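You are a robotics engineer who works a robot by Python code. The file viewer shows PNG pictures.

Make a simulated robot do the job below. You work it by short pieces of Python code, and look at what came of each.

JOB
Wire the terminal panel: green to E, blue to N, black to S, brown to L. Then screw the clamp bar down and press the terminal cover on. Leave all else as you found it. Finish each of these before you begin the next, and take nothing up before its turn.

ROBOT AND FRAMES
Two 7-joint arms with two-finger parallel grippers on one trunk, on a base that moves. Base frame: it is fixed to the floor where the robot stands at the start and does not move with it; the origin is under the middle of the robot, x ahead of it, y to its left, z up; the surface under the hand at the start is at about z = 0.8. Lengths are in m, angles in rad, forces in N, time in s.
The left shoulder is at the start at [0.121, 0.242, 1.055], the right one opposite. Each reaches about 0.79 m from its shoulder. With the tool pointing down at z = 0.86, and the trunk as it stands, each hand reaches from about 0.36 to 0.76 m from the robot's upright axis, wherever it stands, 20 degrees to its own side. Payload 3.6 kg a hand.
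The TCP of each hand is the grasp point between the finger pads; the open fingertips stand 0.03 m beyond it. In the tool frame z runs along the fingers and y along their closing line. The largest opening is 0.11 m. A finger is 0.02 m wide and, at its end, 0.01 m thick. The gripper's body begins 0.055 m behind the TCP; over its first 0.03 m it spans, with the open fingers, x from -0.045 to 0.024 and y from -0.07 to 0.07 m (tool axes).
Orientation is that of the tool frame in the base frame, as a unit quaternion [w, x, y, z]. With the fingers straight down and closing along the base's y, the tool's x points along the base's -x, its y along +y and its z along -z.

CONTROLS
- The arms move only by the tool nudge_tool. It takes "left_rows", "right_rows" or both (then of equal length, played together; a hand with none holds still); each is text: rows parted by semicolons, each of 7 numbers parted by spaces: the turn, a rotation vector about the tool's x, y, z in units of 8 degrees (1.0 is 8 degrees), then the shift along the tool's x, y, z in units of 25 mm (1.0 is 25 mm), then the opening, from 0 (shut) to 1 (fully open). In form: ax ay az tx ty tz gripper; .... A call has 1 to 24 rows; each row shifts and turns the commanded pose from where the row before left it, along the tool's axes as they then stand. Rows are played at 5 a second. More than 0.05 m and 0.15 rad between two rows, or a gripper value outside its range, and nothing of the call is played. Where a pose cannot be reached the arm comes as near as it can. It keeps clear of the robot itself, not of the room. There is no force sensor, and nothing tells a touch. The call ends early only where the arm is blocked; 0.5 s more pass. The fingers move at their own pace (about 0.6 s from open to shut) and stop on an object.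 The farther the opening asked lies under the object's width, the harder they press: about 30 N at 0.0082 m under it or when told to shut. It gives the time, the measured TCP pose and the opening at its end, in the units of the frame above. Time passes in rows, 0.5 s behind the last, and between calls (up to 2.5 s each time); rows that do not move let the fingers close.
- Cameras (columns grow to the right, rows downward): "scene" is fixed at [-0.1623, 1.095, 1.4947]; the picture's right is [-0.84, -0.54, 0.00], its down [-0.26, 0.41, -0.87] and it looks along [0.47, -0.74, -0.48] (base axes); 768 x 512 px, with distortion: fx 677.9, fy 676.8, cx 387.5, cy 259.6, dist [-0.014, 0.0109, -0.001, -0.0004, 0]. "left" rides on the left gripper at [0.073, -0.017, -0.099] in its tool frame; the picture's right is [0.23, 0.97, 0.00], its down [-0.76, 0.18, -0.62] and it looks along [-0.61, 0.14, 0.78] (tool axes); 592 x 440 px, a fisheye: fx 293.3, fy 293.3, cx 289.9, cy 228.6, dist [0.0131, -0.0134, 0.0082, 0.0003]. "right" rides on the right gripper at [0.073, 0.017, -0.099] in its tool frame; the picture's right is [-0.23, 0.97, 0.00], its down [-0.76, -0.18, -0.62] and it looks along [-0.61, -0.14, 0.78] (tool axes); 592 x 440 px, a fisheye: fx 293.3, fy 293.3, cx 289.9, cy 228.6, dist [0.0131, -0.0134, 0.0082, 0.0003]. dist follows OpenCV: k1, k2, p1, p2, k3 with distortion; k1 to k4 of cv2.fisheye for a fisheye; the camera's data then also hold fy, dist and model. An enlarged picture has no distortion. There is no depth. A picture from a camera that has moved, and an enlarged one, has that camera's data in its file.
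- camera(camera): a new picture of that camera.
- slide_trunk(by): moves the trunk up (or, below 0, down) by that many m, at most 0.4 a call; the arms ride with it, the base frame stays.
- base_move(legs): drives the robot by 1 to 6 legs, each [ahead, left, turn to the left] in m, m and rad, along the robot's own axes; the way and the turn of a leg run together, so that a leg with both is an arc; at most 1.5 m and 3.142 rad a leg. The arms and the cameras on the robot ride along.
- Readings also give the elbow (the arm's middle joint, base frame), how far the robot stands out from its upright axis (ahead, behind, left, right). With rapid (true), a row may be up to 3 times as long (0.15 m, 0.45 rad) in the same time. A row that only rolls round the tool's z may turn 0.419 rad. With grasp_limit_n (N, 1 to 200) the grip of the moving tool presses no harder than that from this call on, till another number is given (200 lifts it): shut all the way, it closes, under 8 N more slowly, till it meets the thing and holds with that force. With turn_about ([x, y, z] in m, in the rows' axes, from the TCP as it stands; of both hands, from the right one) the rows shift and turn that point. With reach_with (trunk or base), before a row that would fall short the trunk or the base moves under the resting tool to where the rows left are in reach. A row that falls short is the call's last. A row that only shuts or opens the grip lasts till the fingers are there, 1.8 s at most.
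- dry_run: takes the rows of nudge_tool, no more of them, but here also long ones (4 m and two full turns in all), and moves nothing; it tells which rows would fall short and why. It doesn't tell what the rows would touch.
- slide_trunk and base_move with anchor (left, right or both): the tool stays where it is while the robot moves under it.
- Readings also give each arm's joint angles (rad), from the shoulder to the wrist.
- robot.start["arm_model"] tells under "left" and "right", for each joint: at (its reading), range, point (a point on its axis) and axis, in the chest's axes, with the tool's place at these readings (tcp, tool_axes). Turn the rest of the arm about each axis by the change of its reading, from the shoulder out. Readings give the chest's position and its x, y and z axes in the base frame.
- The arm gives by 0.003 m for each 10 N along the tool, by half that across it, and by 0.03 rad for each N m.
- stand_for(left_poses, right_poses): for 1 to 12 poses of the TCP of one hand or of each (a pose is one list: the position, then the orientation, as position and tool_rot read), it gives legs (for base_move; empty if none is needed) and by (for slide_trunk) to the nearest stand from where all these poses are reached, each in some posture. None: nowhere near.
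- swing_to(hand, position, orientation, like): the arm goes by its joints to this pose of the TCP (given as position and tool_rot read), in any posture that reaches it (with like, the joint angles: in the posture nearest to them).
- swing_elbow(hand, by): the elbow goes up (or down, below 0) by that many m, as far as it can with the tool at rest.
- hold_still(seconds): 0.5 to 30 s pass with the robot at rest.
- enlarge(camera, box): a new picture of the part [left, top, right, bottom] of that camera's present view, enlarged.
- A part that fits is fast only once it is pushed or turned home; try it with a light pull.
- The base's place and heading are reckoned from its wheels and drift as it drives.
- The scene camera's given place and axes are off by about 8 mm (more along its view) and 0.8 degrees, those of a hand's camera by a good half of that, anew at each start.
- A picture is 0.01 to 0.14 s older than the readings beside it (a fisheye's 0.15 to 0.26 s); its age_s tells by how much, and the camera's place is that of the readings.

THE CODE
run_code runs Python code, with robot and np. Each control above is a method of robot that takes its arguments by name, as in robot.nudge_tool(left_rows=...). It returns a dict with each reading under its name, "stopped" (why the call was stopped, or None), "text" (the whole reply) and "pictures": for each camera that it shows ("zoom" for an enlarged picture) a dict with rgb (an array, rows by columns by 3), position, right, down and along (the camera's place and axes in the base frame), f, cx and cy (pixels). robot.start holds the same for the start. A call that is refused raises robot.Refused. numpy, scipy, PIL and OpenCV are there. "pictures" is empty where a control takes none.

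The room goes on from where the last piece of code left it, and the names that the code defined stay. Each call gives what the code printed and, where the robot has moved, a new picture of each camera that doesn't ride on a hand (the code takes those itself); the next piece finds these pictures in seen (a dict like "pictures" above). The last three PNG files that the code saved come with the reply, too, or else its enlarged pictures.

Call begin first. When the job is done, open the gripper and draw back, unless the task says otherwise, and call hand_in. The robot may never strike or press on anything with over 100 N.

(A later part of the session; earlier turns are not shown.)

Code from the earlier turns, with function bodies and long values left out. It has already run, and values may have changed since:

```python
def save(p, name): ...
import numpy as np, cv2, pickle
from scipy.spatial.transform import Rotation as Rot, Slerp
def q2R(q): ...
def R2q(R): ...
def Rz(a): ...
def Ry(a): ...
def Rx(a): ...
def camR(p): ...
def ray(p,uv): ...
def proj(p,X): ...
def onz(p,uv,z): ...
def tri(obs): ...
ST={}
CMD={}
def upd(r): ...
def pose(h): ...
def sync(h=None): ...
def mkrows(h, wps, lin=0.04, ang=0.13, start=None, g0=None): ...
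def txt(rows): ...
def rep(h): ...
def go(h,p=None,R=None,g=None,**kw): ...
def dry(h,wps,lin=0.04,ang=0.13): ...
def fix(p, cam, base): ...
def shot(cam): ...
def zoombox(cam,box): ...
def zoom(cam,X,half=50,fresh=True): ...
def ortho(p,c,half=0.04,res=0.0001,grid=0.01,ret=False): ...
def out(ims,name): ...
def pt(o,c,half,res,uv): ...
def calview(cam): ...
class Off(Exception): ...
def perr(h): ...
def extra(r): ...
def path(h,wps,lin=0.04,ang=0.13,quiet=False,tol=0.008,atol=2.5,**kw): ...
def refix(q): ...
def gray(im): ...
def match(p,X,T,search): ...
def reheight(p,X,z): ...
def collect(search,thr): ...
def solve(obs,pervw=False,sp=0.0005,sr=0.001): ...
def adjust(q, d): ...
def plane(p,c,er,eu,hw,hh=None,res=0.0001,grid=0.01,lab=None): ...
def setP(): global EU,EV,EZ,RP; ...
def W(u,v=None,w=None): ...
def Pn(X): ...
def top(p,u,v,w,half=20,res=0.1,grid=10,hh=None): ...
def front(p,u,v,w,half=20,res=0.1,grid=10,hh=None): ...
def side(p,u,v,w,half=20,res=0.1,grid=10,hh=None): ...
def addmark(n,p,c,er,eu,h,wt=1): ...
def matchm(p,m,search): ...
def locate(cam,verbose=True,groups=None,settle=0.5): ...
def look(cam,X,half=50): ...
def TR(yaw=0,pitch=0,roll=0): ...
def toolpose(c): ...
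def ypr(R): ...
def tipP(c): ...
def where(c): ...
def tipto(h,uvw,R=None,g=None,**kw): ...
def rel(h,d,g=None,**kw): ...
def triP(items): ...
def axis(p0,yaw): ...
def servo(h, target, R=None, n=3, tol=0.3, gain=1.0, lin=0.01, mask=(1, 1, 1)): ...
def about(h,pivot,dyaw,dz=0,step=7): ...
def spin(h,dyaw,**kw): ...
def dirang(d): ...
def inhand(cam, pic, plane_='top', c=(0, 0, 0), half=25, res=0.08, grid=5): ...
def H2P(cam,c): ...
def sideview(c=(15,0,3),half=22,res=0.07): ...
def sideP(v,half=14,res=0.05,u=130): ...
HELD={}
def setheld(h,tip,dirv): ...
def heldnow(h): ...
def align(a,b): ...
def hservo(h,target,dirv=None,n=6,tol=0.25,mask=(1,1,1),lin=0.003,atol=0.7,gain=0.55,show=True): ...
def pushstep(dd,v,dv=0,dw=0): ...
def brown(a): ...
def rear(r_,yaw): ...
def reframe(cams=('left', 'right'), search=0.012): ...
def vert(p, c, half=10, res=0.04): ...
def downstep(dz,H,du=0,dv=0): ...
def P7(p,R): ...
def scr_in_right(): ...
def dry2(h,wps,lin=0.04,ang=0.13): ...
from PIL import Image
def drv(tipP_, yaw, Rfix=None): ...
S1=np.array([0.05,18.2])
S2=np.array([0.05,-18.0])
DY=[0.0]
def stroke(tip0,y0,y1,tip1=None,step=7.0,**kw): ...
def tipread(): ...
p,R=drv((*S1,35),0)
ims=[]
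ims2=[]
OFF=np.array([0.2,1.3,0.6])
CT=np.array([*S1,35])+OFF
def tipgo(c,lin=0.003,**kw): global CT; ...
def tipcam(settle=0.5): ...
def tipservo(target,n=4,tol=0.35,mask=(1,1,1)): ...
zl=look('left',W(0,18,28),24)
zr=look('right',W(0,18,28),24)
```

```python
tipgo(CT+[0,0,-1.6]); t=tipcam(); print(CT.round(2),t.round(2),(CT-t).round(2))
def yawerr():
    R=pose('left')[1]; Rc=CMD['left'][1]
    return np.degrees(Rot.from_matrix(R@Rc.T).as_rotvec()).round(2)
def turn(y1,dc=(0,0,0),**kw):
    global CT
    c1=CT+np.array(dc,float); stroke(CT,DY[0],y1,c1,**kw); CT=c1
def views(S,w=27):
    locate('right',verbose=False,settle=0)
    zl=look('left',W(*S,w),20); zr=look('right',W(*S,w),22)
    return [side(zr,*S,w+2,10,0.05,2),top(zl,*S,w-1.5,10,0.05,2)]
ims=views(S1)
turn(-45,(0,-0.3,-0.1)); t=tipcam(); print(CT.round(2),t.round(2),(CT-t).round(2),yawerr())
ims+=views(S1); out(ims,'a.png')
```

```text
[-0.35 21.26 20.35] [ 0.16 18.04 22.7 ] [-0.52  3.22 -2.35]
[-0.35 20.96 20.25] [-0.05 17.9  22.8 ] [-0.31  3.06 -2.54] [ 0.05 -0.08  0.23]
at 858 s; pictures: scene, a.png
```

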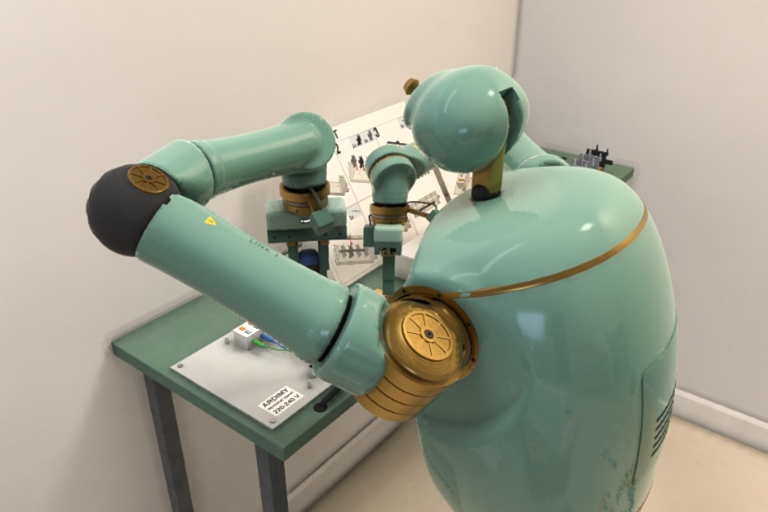

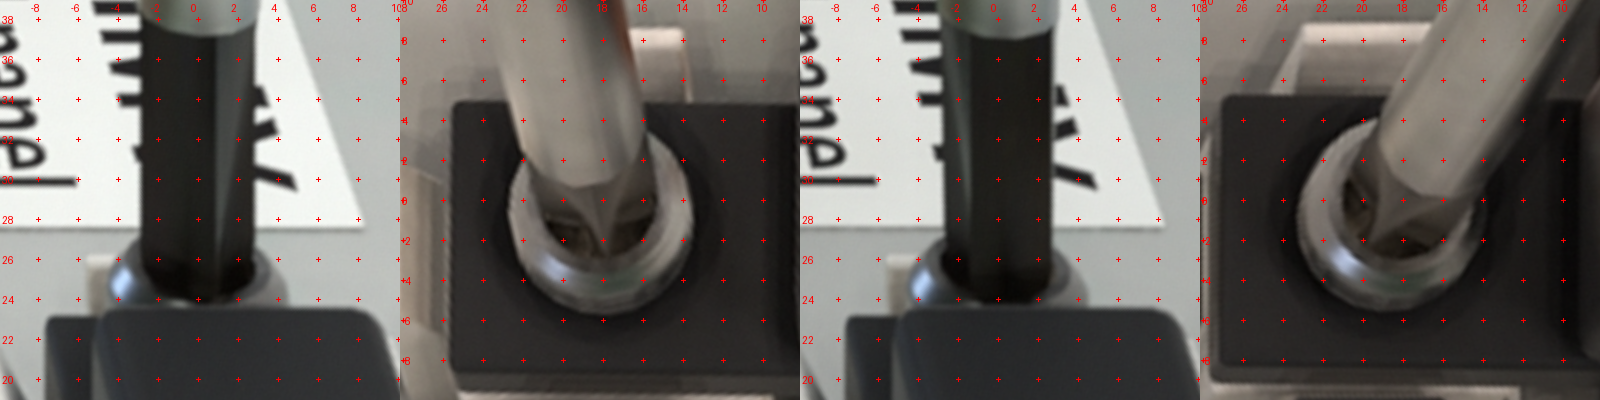

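```python
ims=[]
for y in (-135,-270):
    turn(y,(0,-0.5,-0.25)); t=tipcam(); print(y,CT.round(2),t.round(2),(CT-t).round(2),yawerr())
    ims+=views(S1)
out(ims,'a.png')
```

```text
-135 [-0.35 20.46 20.  ] [-0.12 18.48 22.49] [-0.23  1.99 -2.49] [ 0.27 -0.06  0.31]
-270 [-0.35 19.96 19.75] [ 0.29 18.09 21.82] [-0.64  1.87 -2.07] [-0.3  -0.29  0.29]
at 866 s; pictures: scene, a.png
```

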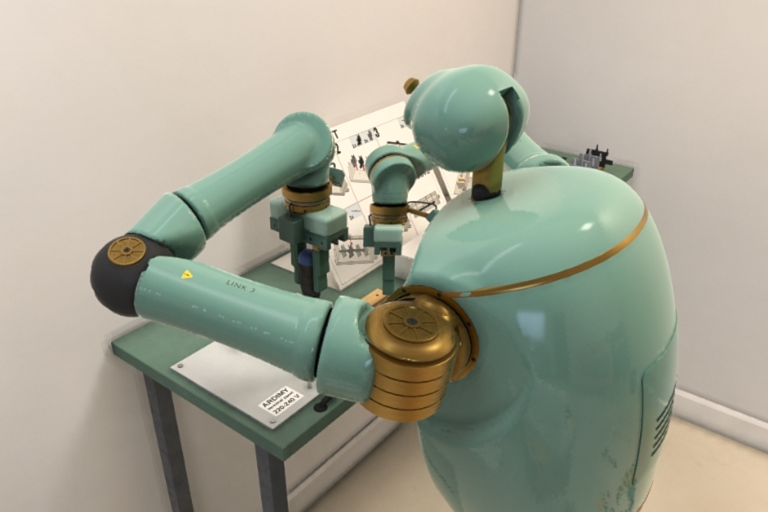

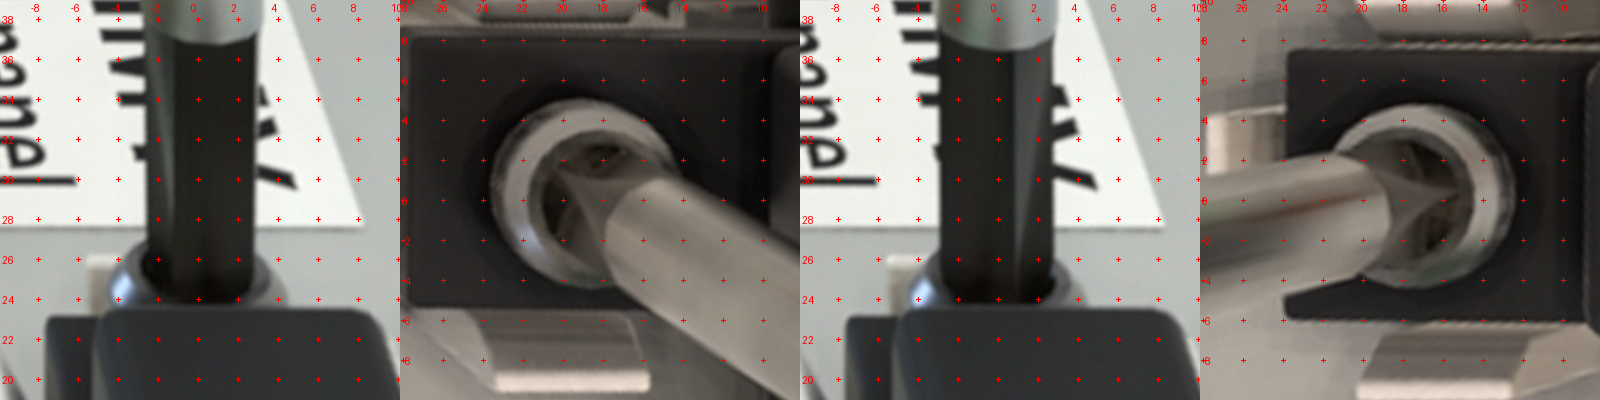

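```python
def bitheight(S):
    # height of black/silver boundary in right camera minus 14.5
    zr=look('right',W(*S,34),22)
    t=heldnow('left')[0]
    im=plane(zr,W(t[0],t[1],t[2]+14.5),EU,EZ,0.0006,0.004,0.00005,0).astype(float).mean((1,2))
    g=np.convolve(im,[1,1,1,0,-1,-1,-1],'same'); g[:6]=0; g[-6:]=0
    k=np.argmin(g); return t[2]-(k-(len(im)-1)/2)*0.05
def lift_rewind(S,wtop,y=0):
    global CT
    tipgo(CT+[0,0,4]); tipgo([CT[0],CT[1],wtop+9],lin=0.004)
    c1=np.array([S[0]-0.3,S[1]+3.0,wtop+9])
    stroke(CT,DY[0],y,c1,step=7.4); CT=c1
print('bit',bitheight(S1))
lift_rewind(S1,24.9)
tipcam(); locate('right',verbose=False,settle=0)
zl=look('left',W(0,0,25),30); zr=look('right',W(0,0,25),30)
out([top(zl,*S1,24.9,8,0.04,2),side(zr,0,18.2,27,8,0.04,2)],'a.png')
tipservo((*S1,27.6))
```

```text
bit 22.04669575657367
  tip [-0.68 18.22 33.35] cmd [-0.25 21.2  33.9 ]
  tip [ 0.61 18.16 29.07] cmd [ 0.26 21.2  28.72]
  tip [ 0.07 17.65 28.05] cmd [-0.13 21.2  27.69]
  tip [ 0.06 18.55 27.37] cmd [-0.13 21.59 27.38]
  tip [ 0.01 17.85 27.47] cmd [-0.13 21.34 27.54]
at 882 s; pictures: scene, a.png
```

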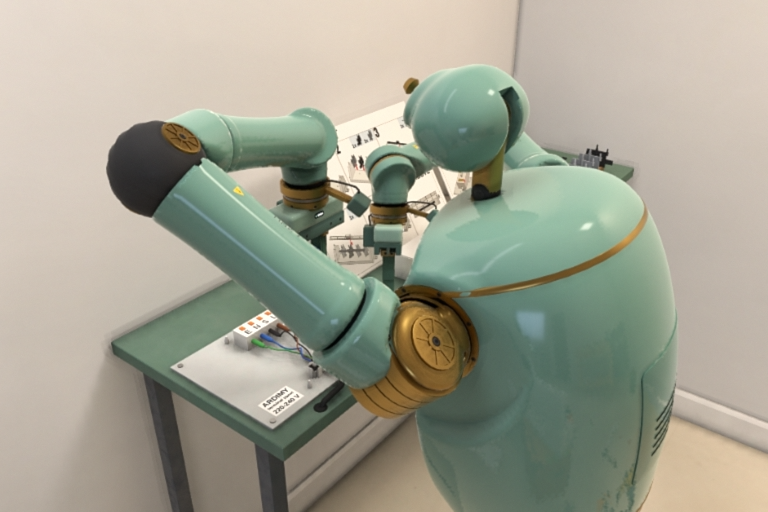

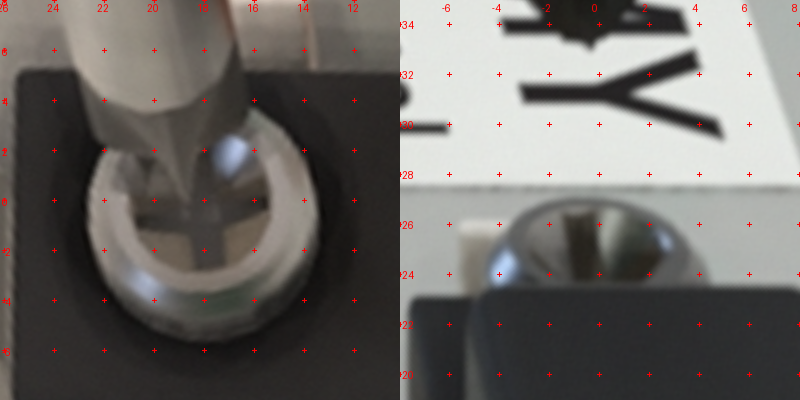

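```python
def seat(S,wb,press=3.5):
    # wb: expected seated tip height
    t=heldnow('left')[0]; off=CT[2]-t[2]
    tipgo([CT[0],CT[1],wb+off+1.0],lin=0.0015)
    tipgo([CT[0],CT[1],wb+0.8-press],lin=0.0012)
    t=tipcam(); locate('right',verbose=False,settle=0); b=bitheight(S)
    print('seat',CT.round(2),t.round(2),'bit %.2f'%b,yawerr()); return b
def report(S):
    t=tipcam(); locate('right',verbose=False,settle=0); b=bitheight(S)
    print('yaw',DY[0],CT.round(2),t.round(2),'bit %.2f'%b,yawerr(),ST['left_opening']); return b
b=seat(S1,22.05)
if b<22.5:
    turn(-135,(0,-0.8,-0.38)); report(S1)
    turn(-270,(0,-0.5,-0.38)); report(S1)
out(views(S1),'a.png')
```

```text
seat [-0.13 21.34 19.35] [-0.24 18.1  22.15] bit 22.23 [0.12 0.28 0.09]
yaw -135 [-0.13 20.54 18.97] [-0.08 18.56 21.94] bit 21.62 [ 0.37 -0.02  0.31] 0.0293
yaw -270 [-0.13 20.04 18.59] [ 0.38 18.04 21.38] bit 21.51 [-0.14 -0.29  0.13] 0.0293
at 894 s; pictures: scene, a.png
```

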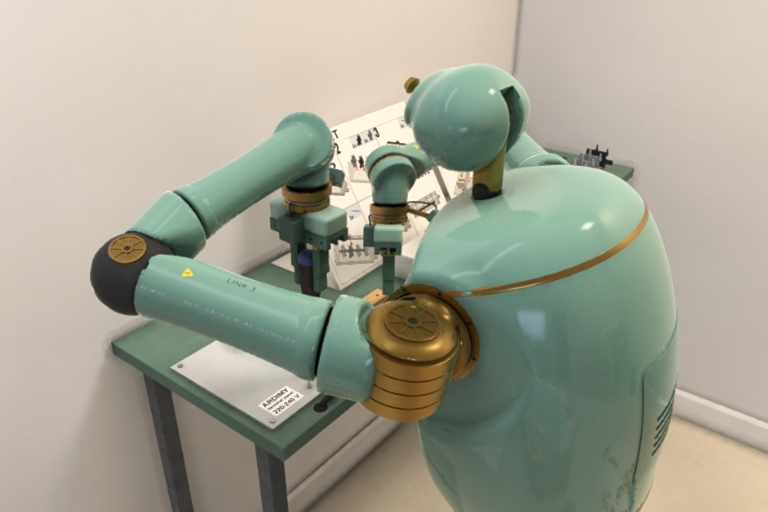

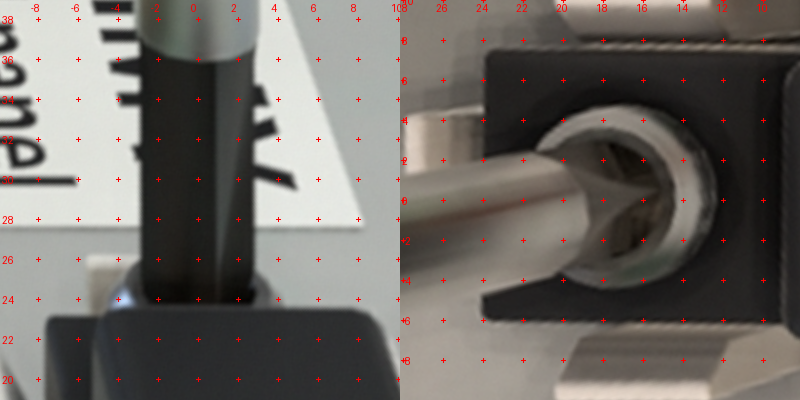

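```python
tipgo(CT+[0,0,4]); tipgo([CT[0],CT[1],42],lin=0.004)
c1=np.array([S2[0]-0.3,S2[1]+3.0,42]); stroke(CT,DY[0],0,c1,step=7.4); CT=c1
t=tipcam(); print(t, ST['left_joint angles'])
tipgo(CT+[*(S2-t[:2]),-8])
tipservo((*S2,28.4))
locate('right',verbose=False,settle=0)
zl=look('left',W(0,0,25),30); zr=look('right',W(0,-18,25),24)
out([top(zl,*S1,24.3,8,0.04,2),front(zl,0,-18,27,8,0.04,2),side(zr,0,-18,24,12,0.04,2)],'a.png')
```

```text
[  0.9066 -16.8821  42.8678] [2.613, 0.309, -1.773, 2.002, 2.719, -1.606, 1.918]
  tip [  0.19 -17.86  34.39] cmd [ -1.11 -16.12  34.  ]
  tip [  0.44 -17.59  29.17] cmd [ -1.11 -16.12  28.61]
  tip [  0.43 -17.63  29.23] cmd [ -1.38 -16.41  28.07]
  tip [ -0.9  -18.07  28.24] cmd [ -1.64 -16.66  27.5 ]
  tip [  0.06 -18.16  27.98] cmd [ -0.98 -16.66  27.5 ]
at 910 s; pictures: scene, a.png
```

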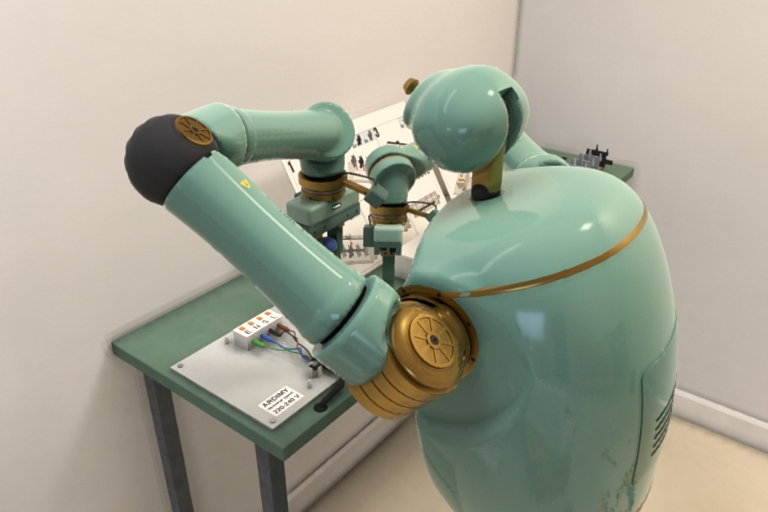

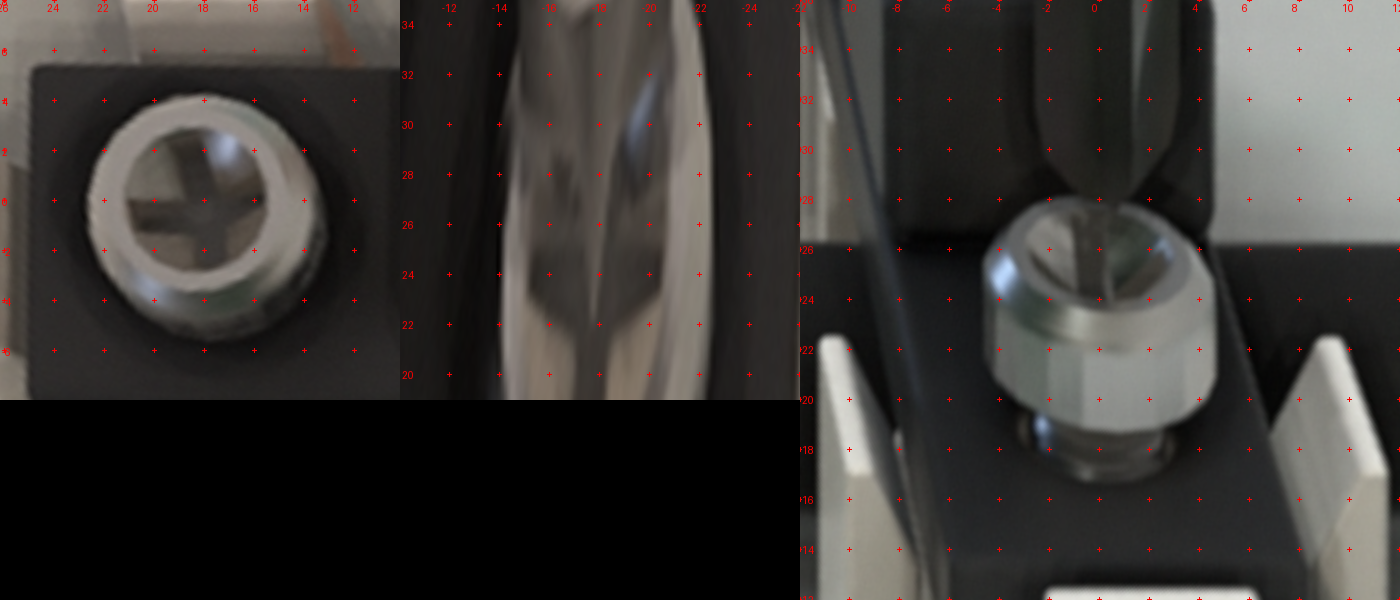

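```python
def sview(S,w=24):
    zr=look('right',W(*S,w),24); return side(zr,*S,w,12,0.06,2)
b=seat(S2,22.8); ims=[sview(S2)]
if b<23.3:
    turn(-135,(0.5,-0.2,-0.33)); report(S2); ims.append(sview(S2))
    turn(-277,(0,-0.2,-0.33)); report(S2); ims.append(sview(S2))
out(ims,'a.png')
```

```text
seat [ -0.98 -16.66  20.1 ] [ -0.29 -18.24  23.2 ] bit 23.23 [0.11 0.05 0.21]
yaw -135 [ -0.48 -16.86  19.77] [ -0.1  -17.5   22.41] bit 21.88 [ 0.31 -0.16  0.42] 0.0293
yaw -277 [ -0.48 -17.06  19.44] [  0.14 -18.17  22.02] bit 21.94 [-0.22 -0.15  0.14] 0.0293
at 922 s; pictures: scene, a.png
```

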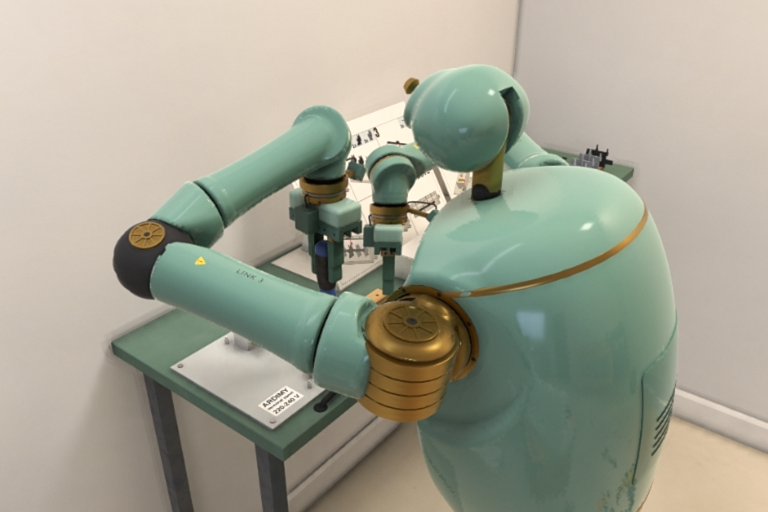

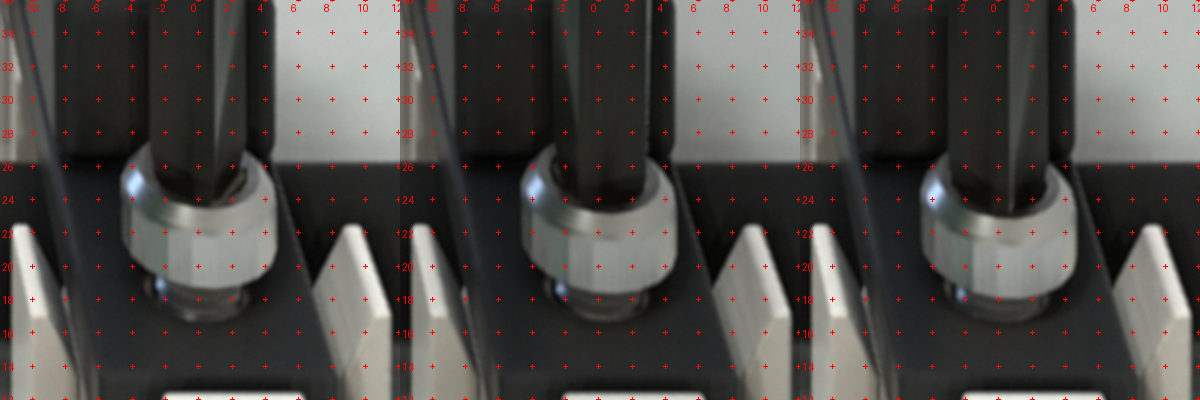

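```python
OFFS={}
def engage(S,wb,y=0,cross=False,voff=None):
    global CT
    tipgo(CT+[0,0,4]); hz=42 if cross else wb+12
    tipgo([CT[0],CT[1],hz],lin=0.004)
    o=OFFS.get(S[1]>0,np.array([-0.3,3.0,0]))
    c1=np.array([S[0]+o[0],S[1]+o[1],hz]); stroke(CT,DY[0],y,c1,step=7.4); CT=c1
    t=tipcam(); tipgo(CT+[*(S-t[:2]),wb+6.5-t[2]])
    for i in range(4):
        t=tipcam(); e=S-t[:2]
        if np.abs(e).max()<0.45: break
        tipgo(CT+[*(e*0.75),0])
    print('centred',t.round(2),CT.round(2)); OFFS[S[1]>0]=CT-t
    assert np.abs(S-t[:2]).max()<0.9
    return seat(S,wb)
OFFS[False]=np.array([-1.0,1.4,0]); OFFS[True]=np.array([-0.2,3.1,0])
ims=[]; wb=22.15
for k in range(2):
    b=engage(S2,wb)
    assert b<wb+0.9
    turn(-270-(0 if k else 0),(0.5,-0.4,-0.6)); report(S2); ims.append(sview(S2)); wb-=0.6
out(ims,'a.png')
```

```text
centred [  0.26 -17.74  28.34] [ -0.69 -15.91  26.99]
seat [ -0.69 -15.91  19.45] [ -0.14 -18.16  22.02] bit 22.04 [-0.13 -0.06  0.2 ]
yaw -270 [ -0.19 -16.31  18.85] [  0.37 -18.39  21.96] bit 21.43 [-0.04  0.1   0.46] 0.0293
centred [  0.01 -17.51  28.43] [ -0.68 -16.57  26.24]
seat [ -0.68 -16.57  18.85] [ -0.23 -18.41  22.58] bit 22.55 [-0.01  0.17  0.55]
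Traceback (most recent call last):
  File "code143", line 21, in <module>
    assert b<wb+0.9
           ^^^^^^^^
AssertionError
at 965 s; pictures: scene, 3419_zoom.png, 3420_zoom.png, 3421_zoom.png
```

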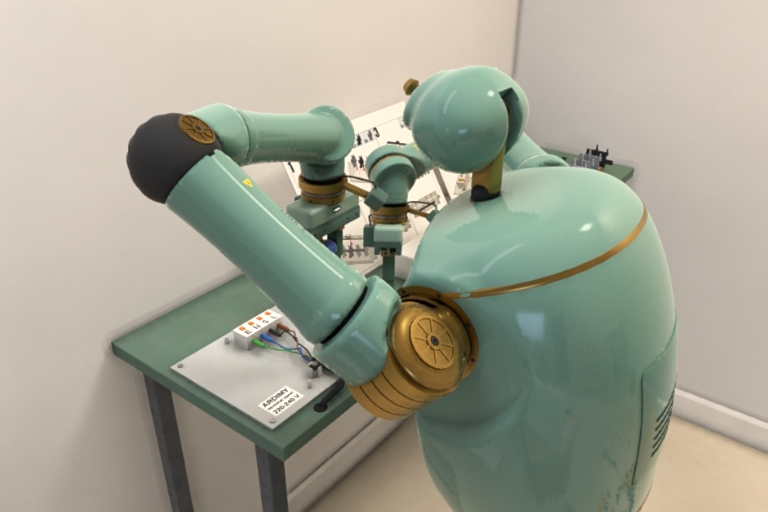

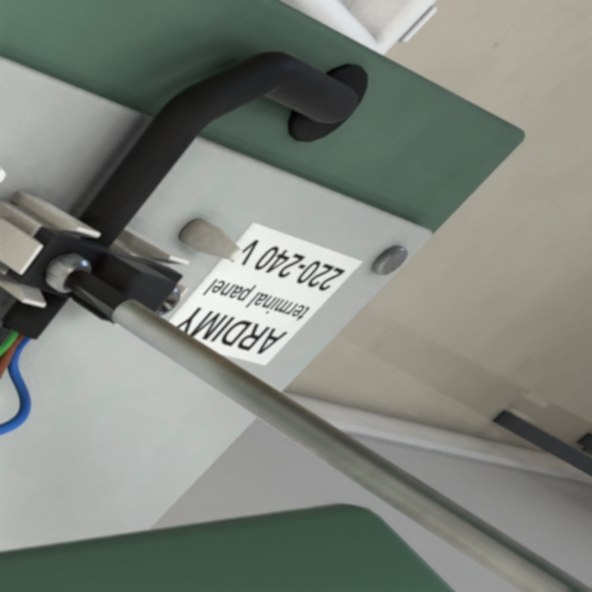

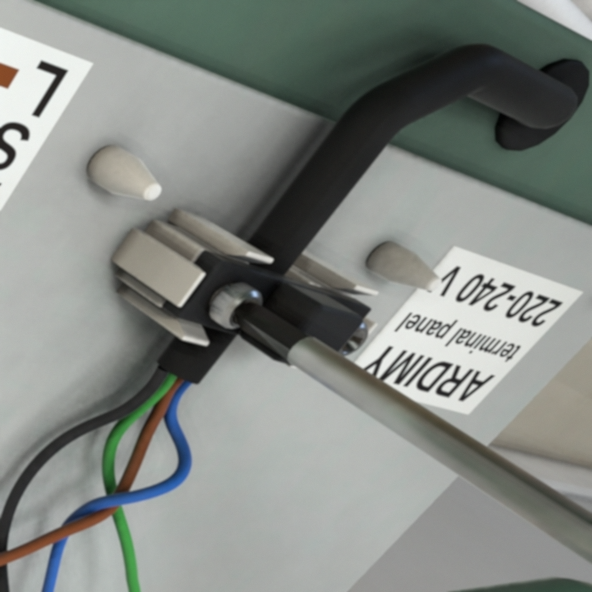

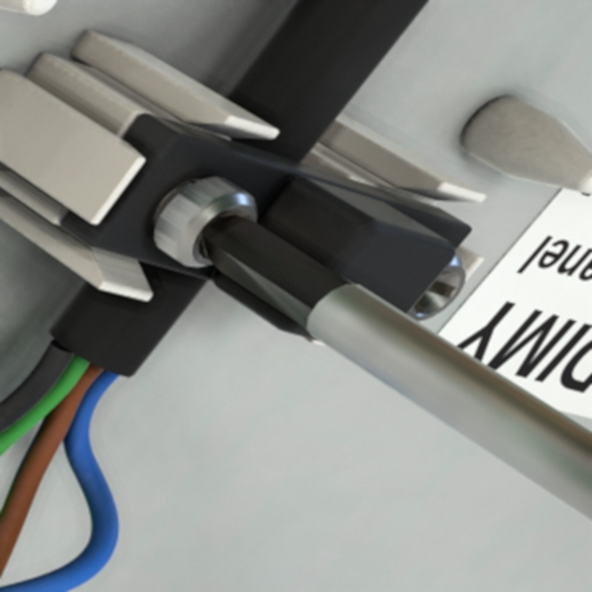

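```python
turn(8,(0.3,0.3,0)); report(S2)
ims.append(sview(S2)); out(ims+views(S2,26),'a.png')
```

```text
yaw 8 [ -0.38 -16.27  18.85] [ -0.09 -18.48  21.67] bit 21.59 [-0.31  0.4   0.45] 0.0293
at 966 s; pictures: scene, a.png
```

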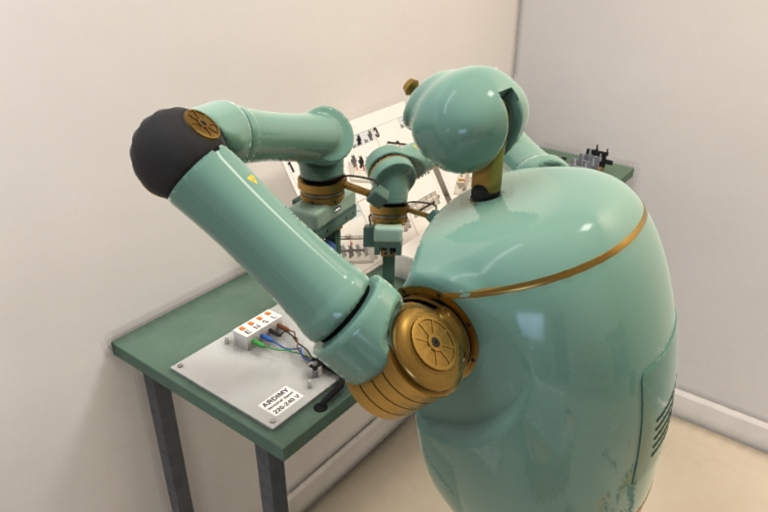

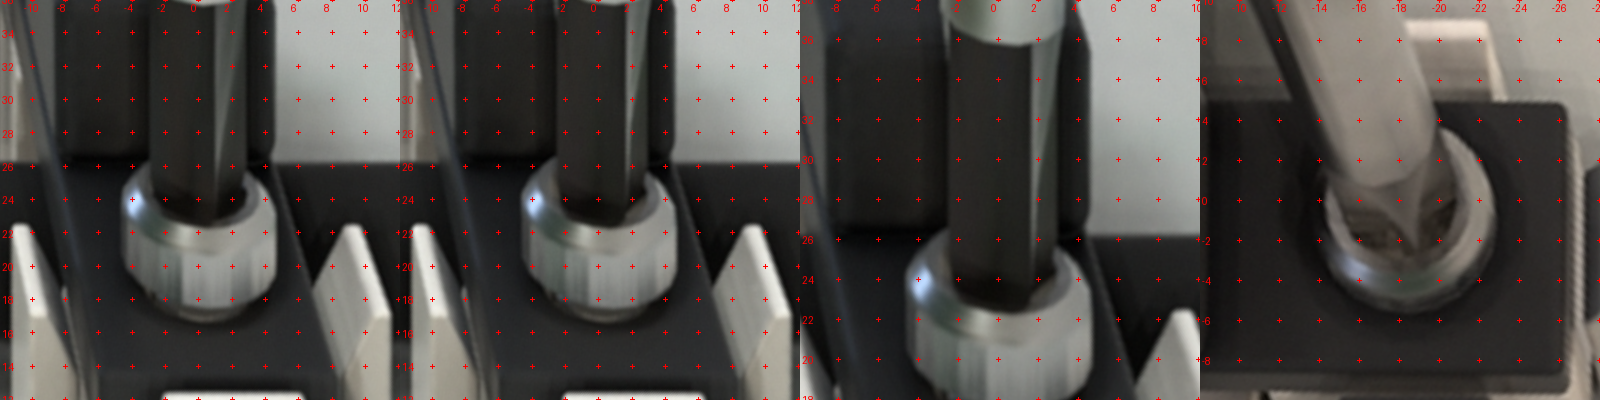

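```python
def engage2(S,wb,y=0,cross=False):
    b=engage(S,wb,y,cross)
    if b>wb+0.45:
        turn(y+8); b=report(S)
    if b>wb+0.45:
        turn(y-8); b=report(S)
    assert b<wb+0.6
    return b
ims=[]
turn(-278,(0.2,-0.4,-0.6)); report(S2); ims.append(sview(S2))
engage2(S2,20.9)
turn(-278,(0.5,-0.4,-0.6)); report(S2); ims.append(sview(S2))
out(ims,'a.png')
```

```text
yaw -278 [ -0.18 -16.67  18.25] [  0.24 -18.57  20.85] bit 20.92 [-0.18  0.18  0.82] 0.0293
centred [ -0.13 -18.12  27.42] [ -1.41 -16.65  25.02]
seat [ -1.41 -16.65  18.2 ] [ -0.55 -18.33  20.83] bit 21.00 [0.   0.28 0.55]
yaw -278 [ -0.91 -17.05  17.6 ] [  0.22 -18.41  20.52] bit 20.40 [-0.11  0.09  0.82] 0.0293
at 1000 s; pictures: scene, a.png
```

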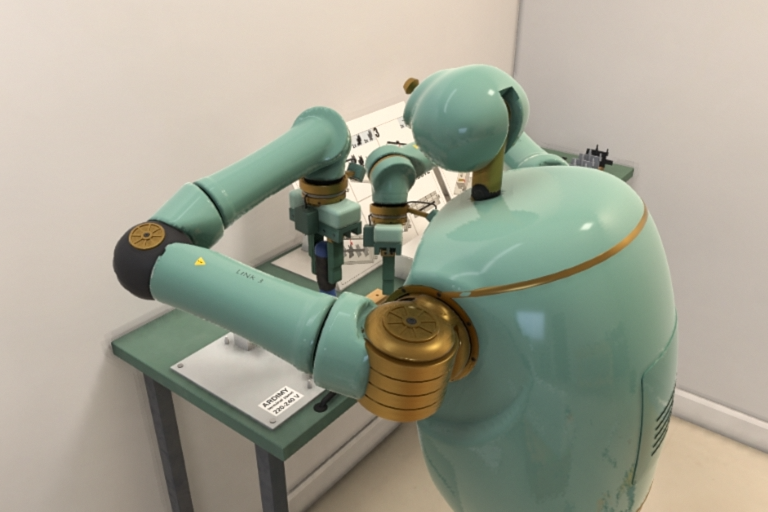

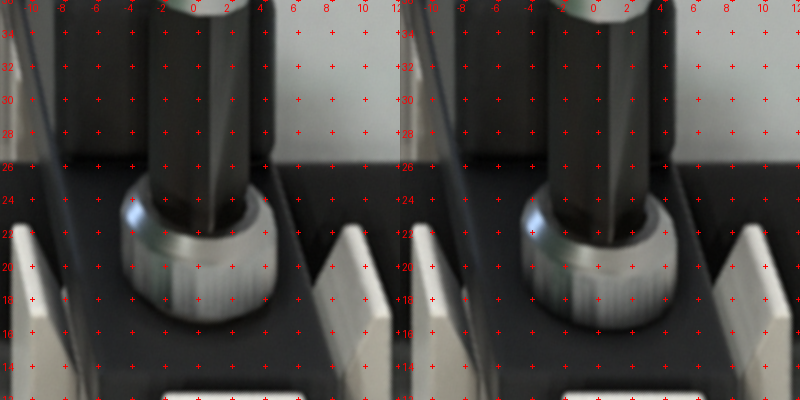

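```python
engage2(S1,21.55,y=7,cross=True)
turn(-278,(0,-1.2,-0.6)); report(S1)
engage2(S1,20.95)
turn(-278,(0,-1.2,-0.6)); report(S1)
out(views(S1,25),'a.png')
```

```text
centred [-0.17 18.97 28.76] [-0.82 17.84 26.16]
seat [-0.82 17.84 18.85] [-0.33 17.81 21.55] bit 21.83 [-0.18  0.28  0.42]
yaw -278 [-0.82 16.64 18.25] [ 0.28 17.9  20.68] bit 21.20 [-0.38 -0.12  0.97] 0.0293
centred [ 0.26 18.39 27.45] [-0.77 18.07 23.78]
seat [-0.77 18.07 18.25] [-0.04 18.08 22.5 ] bit 22.68 [-0.46  0.19  0.32]
yaw 8 [-0.77 18.07 18.25] [-0.21 17.86 22.36] bit 22.49 [-0.3  -0.06  0.68] 0.0293
yaw -8 [-0.77 18.07 18.25] [-0.43 17.9  21.24] bit 21.47 [-0.32 -0.15  0.61] 0.0293
yaw -278 [-0.77 16.87 17.65] [ 0.32 17.95 22.01] bit 22.24 [-0.38 -0.12  0.56] 0.0293
at 1055 s; pictures: scene, a.png
```

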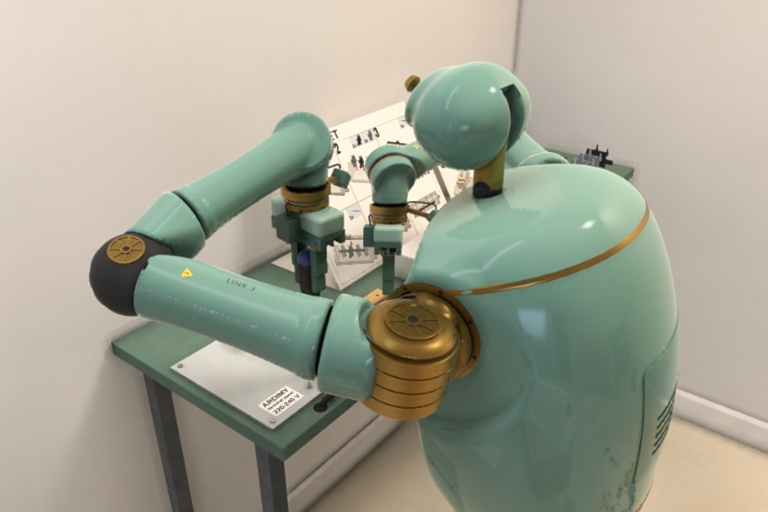

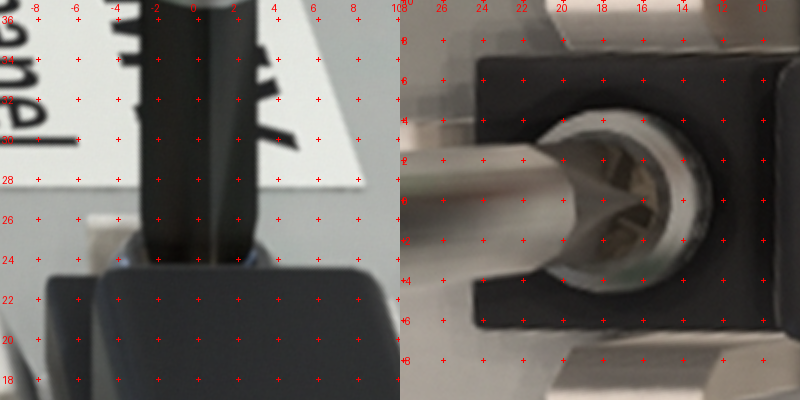

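```python
tipgo(CT+[0,0,4]); tipgo([CT[0],CT[1],42],lin=0.004)
print(ST['trunk travel left (down, up)'],ST['chest position'])
t=tipcam(); print(t,CT)
locate('right',settle=0)
zlA=look('left',W(0,0,25),30); zr=look('right',W(0,0,25),30)
c1=np.array([8,18.2,42]); stroke(CT,DY[0],0,c1,step=7.4); CT=c1
t=tipcam(); print(t,CT)
zl=look('left',W(0,0,25),30)
out([top(zl,*S1,23.5,8,0.04,2),top(zlA,*S1,23.5,8,0.04,2),top(zl,*S2,23.2,8,0.04,2),top(zlA,*S2,23.2,8,0.04,2)],'a.png')
out([side(zr,*S1,24,10,0.04,2),side(zr,*S2,22,10,0.04,2)],'b.png')
```

```text
[-0.174, 0.589] [0.0995, 0.3391, 1.0636]
[-0.2788 18.2662 47.3202] [-0.7657 16.8708 42.    ]
loc right ['W1', 'W2', 'A2'] d [-1.14  1.17  0.58] [-0.01 -0.01 -0.02] rms 0.01
[ 9.413  19.4312 46.3267] [ 8.  18.2 42. ]
at 1067 s; pictures: scene, a.png, b.png
```

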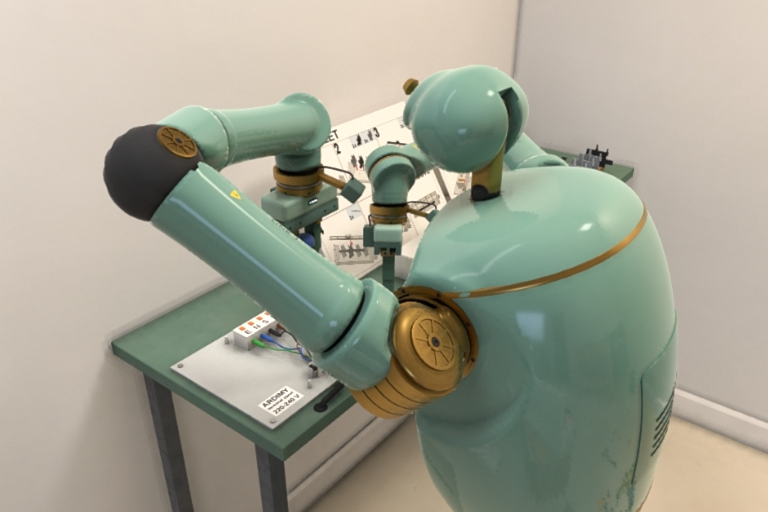

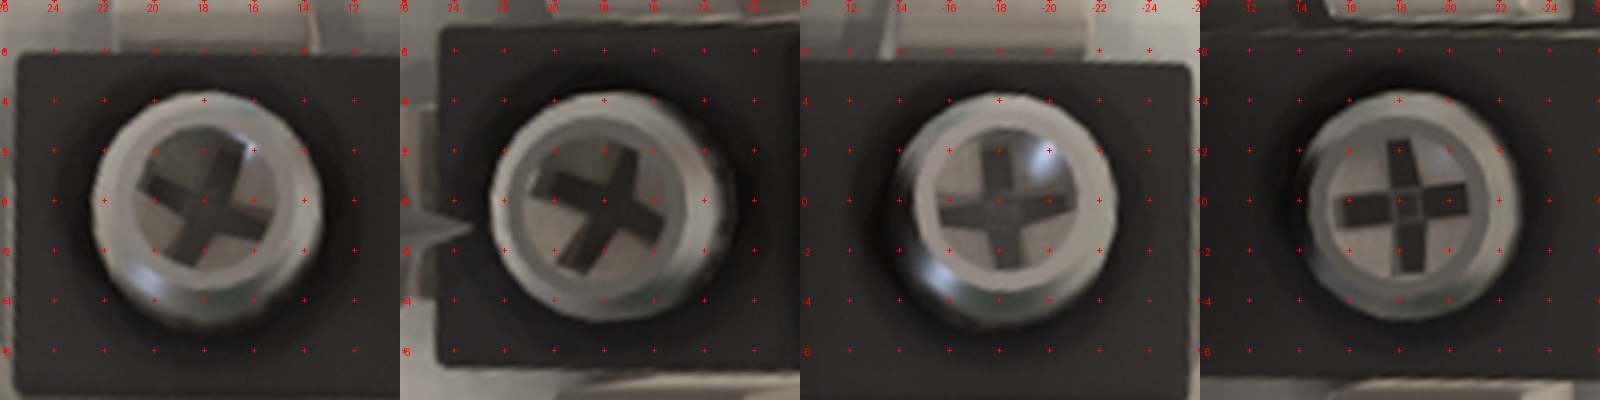

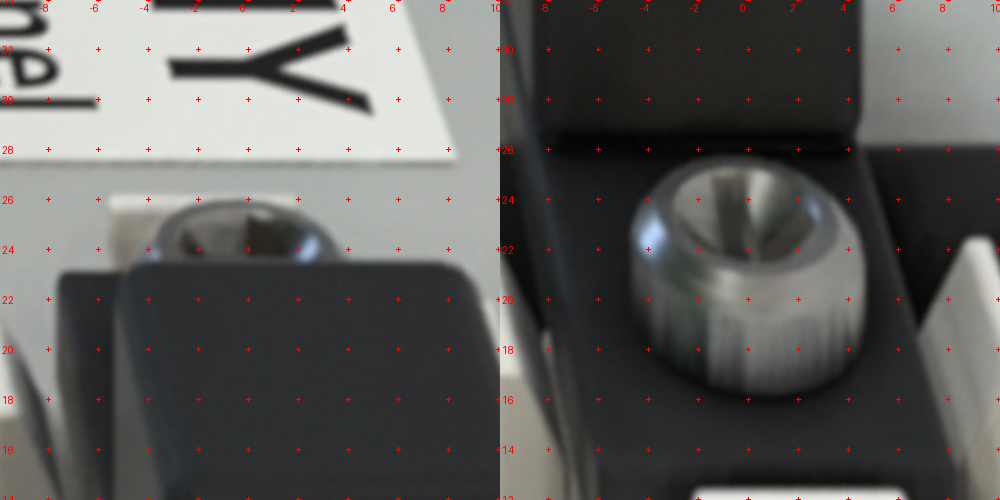

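```python
def seat(S,wb,press=4.0):
    t=heldnow('left')[0]; off=CT[2]-t[2]; OFFZ[0]=off
    tipgo([CT[0],CT[1],wb+off+1.0],lin=0.0015,tol=0.015)
    tipgo([CT[0],CT[1],wb+off-press],lin=0.0012,tol=0.015)
    t=tipcam(); locate('right',verbose=False,settle=0); b=bitheight(S)
    print('seat',CT.round(2),t.round(2),'bit %.2f'%b,'off %.1f'%off,yawerr()); return b
OFFZ=[0]
```

```text
at 1067 s; pictures: none, as the robot has not moved
```

```python
def rebase():
    global CT
    t=tipcam(); CMD['left']=tuple(np.copy(x) for x in toolpose('left')); CT=t.copy(); return t
def engage(S,wb,y=0,cross=False,press=4.0):
    global CT
    t=heldnow('left')[0]
    if t[2]<33:
        tipgo(CT+[0,0,5],tol=0.015); tipgo(CT+[0,0,(42 if cross else wb+12)-t[2]],lin=0.004,tol=0.015)
    c1=np.array([S[0],S[1]+0.8,CT[2]]); stroke(CT,DY[0],y,c1,step=7.4); CT=c1
    t=rebase(); tipgo([*S,wb+6.5])
    for i in range(4):
        t=tipcam(); e=S-t[:2]
        if np.abs(e).max()<0.45: break
        tipgo(CT+[*(e*0.75),0])
    print('centred',t.round(2),CT.round(2))
    assert np.abs(S-t[:2]).max()<0.9
    return seat(S,wb,press)
def engage2(S,wb,y=0,cross=False,press=4.0):
    b=engage(S,wb,y,cross,press)
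    if b>wb+0.45:
        turn(y+8); b=report(S)
    if b>wb+0.45:
        turn(y-8); b=report(S)
    assert b<wb+0.6
    return b
rebase()
engage2(S1,21.3,y=-20)
turn(-150,(0,-0.3,-0.3),tol=0.012); report(S1)
turn(-282,(0,-0.3,-0.3),tol=0.012); report(S1)
out(views(S1,25),'a.png')
```

```text
centred [ 0.42 18.22 27.57] [ 0.57 19.01 27.8 ]
seat [ 0.57 19.01 17.53] [-0.24 18.01 22.2 ] bit 22.12 off 0.2 [-0.53  0.14 -0.08]
yaw -12 [ 0.57 19.01 17.53] [-0.07 17.81 21.06] bit 21.23 [-0.39 -0.02  0.1 ] 0.0293
yaw -150 [ 0.57 18.71 17.23] [ 0.01 18.93 20.86] bit 20.38 [ 0.1   0.09 -0.05] 0.0293
yaw -282 [ 0.57 18.41 16.93] [ 0.32 18.23 20.27] bit 20.40 [-0.46 -0.14 -0.02] 0.0293
at 1086 s; pictures: scene, a.png
```

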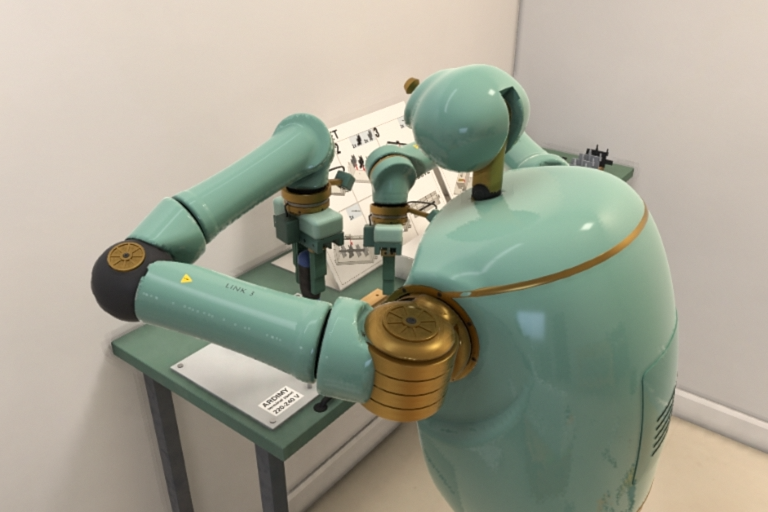

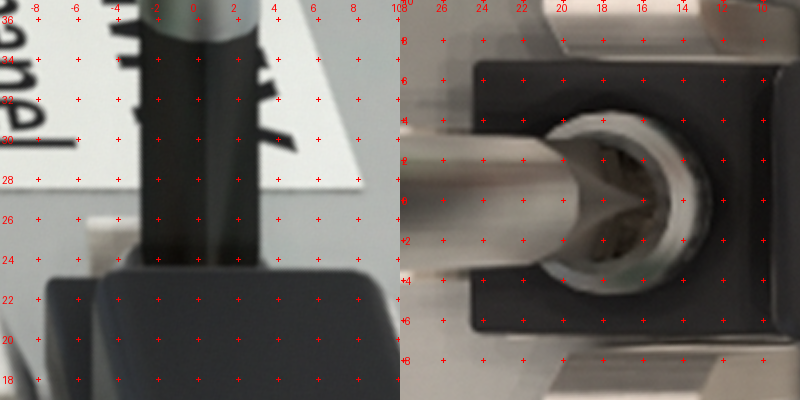

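```python
def handview():
    z=look('left',toolpose('left')[0]+toolpose('left')[1]@HELD['left'][0],14)
    return cv2.resize(z['rgb'][146:446,146:446],(300,300))
engage2(S2,20.4,y=7,cross=True,press=5.0)
ims=[]; hv=[]
def sview2(S,w=21):
    zr=look('right',W(*S,w),24); return side(zr,*S,w,7.5,0.05,2)
ims.append(sview2(S2)); hv.append(handview())
for y in (-60,-120,-165,-210):
    turn(y,(0,0,-0.13),tol=0.012); b=report(S2); ims.append(sview2(S2)); hv.append(handview())
    if b>20.9 or yawerr()[2]>1.2: break
Image.fromarray(np.vstack([np.hstack(ims),np.hstack(hv)])).save('a.png')
```

```text
centred [ -0.05 -18.16  26.03] [  0.71 -16.8   26.9 ]
seat [  0.71 -16.8   16.27] [ -0.06 -18.33  20.21] bit 20.18 off 0.9 [-0.18  0.17 -0.15]
yaw -60 [  0.71 -16.8   16.14] [ -0.37 -18.15  20.22] bit 19.99 [-0.05  0.03  0.13] 0.0293
yaw -120 [  0.71 -16.8   16.01] [ -0.18 -17.56  19.71] bit 19.44 [ 0.09  0.06 -0.05] 0.0293
yaw -165 [  0.71 -16.8   15.88] [  0.07 -17.61  20.02] bit 19.25 [ 0.01 -0.06  0.11] 0.0293
yaw -210 [  0.71 -16.8   15.75] [  0.21 -18.03  19.79] bit 19.41 [-0.38 -0.12  0.05] 0.0293
at 1115 s; pictures: scene, a.png
```

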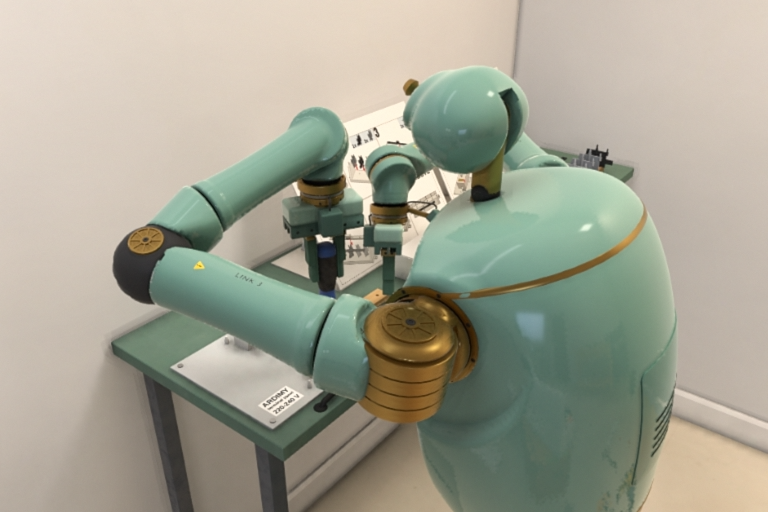

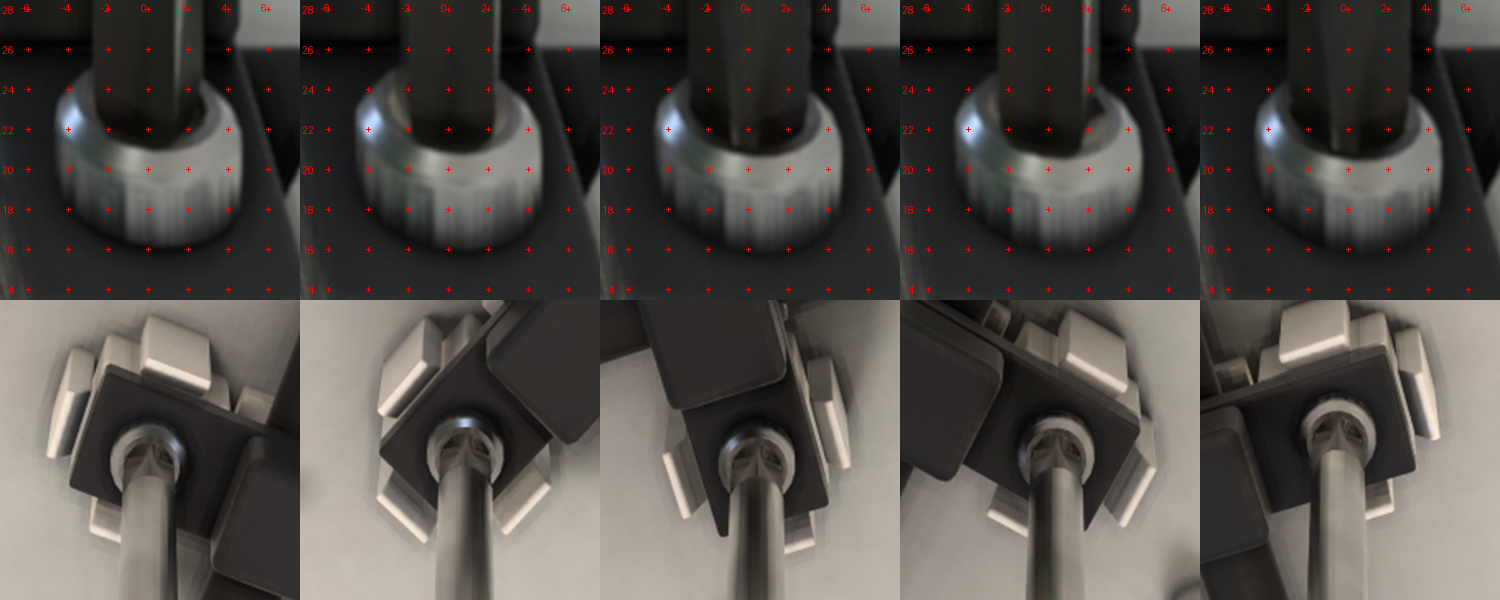

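```python
ims=[]; hv=[]
for y in (-235,-260,-285,-305):
    turn(y,(0,0,-0.06),tol=0.012); b=report(S2); ims.append(sview2(S2)); hv.append(handview())
    if b>20.2 or yawerr()[2]>0.9: break
print(ST['left_joint angles'])
Image.fromarray(np.vstack([np.hstack(ims),np.hstack(hv)])).save('a.png')
```

```text
yaw -235 [  0.71 -16.8   15.69] [  0.2  -18.19  19.71] bit 19.44 [-0.47 -0.28 -0.13] 0.0293
yaw -260 [  0.71 -16.8   15.63] [  0.05 -18.24  19.46] bit 19.49 [-0.53 -0.15 -0.22] 0.0293
yaw -285 [  0.71 -16.8   15.57] [ -0.02 -18.23  19.66] bit 19.43 [-0.33  0.12 -0.14] 0.0293
yaw -305 [  0.71 -16.8   15.51] [ -0.08 -18.32  19.66] bit 19.48 [-0.42  0.19  0.23] 0.0293
[1.957, 0.251, -1.204, 2.033, 2.747, -2.402, -2.676]
at 1121 s; pictures: scene, a.png
```

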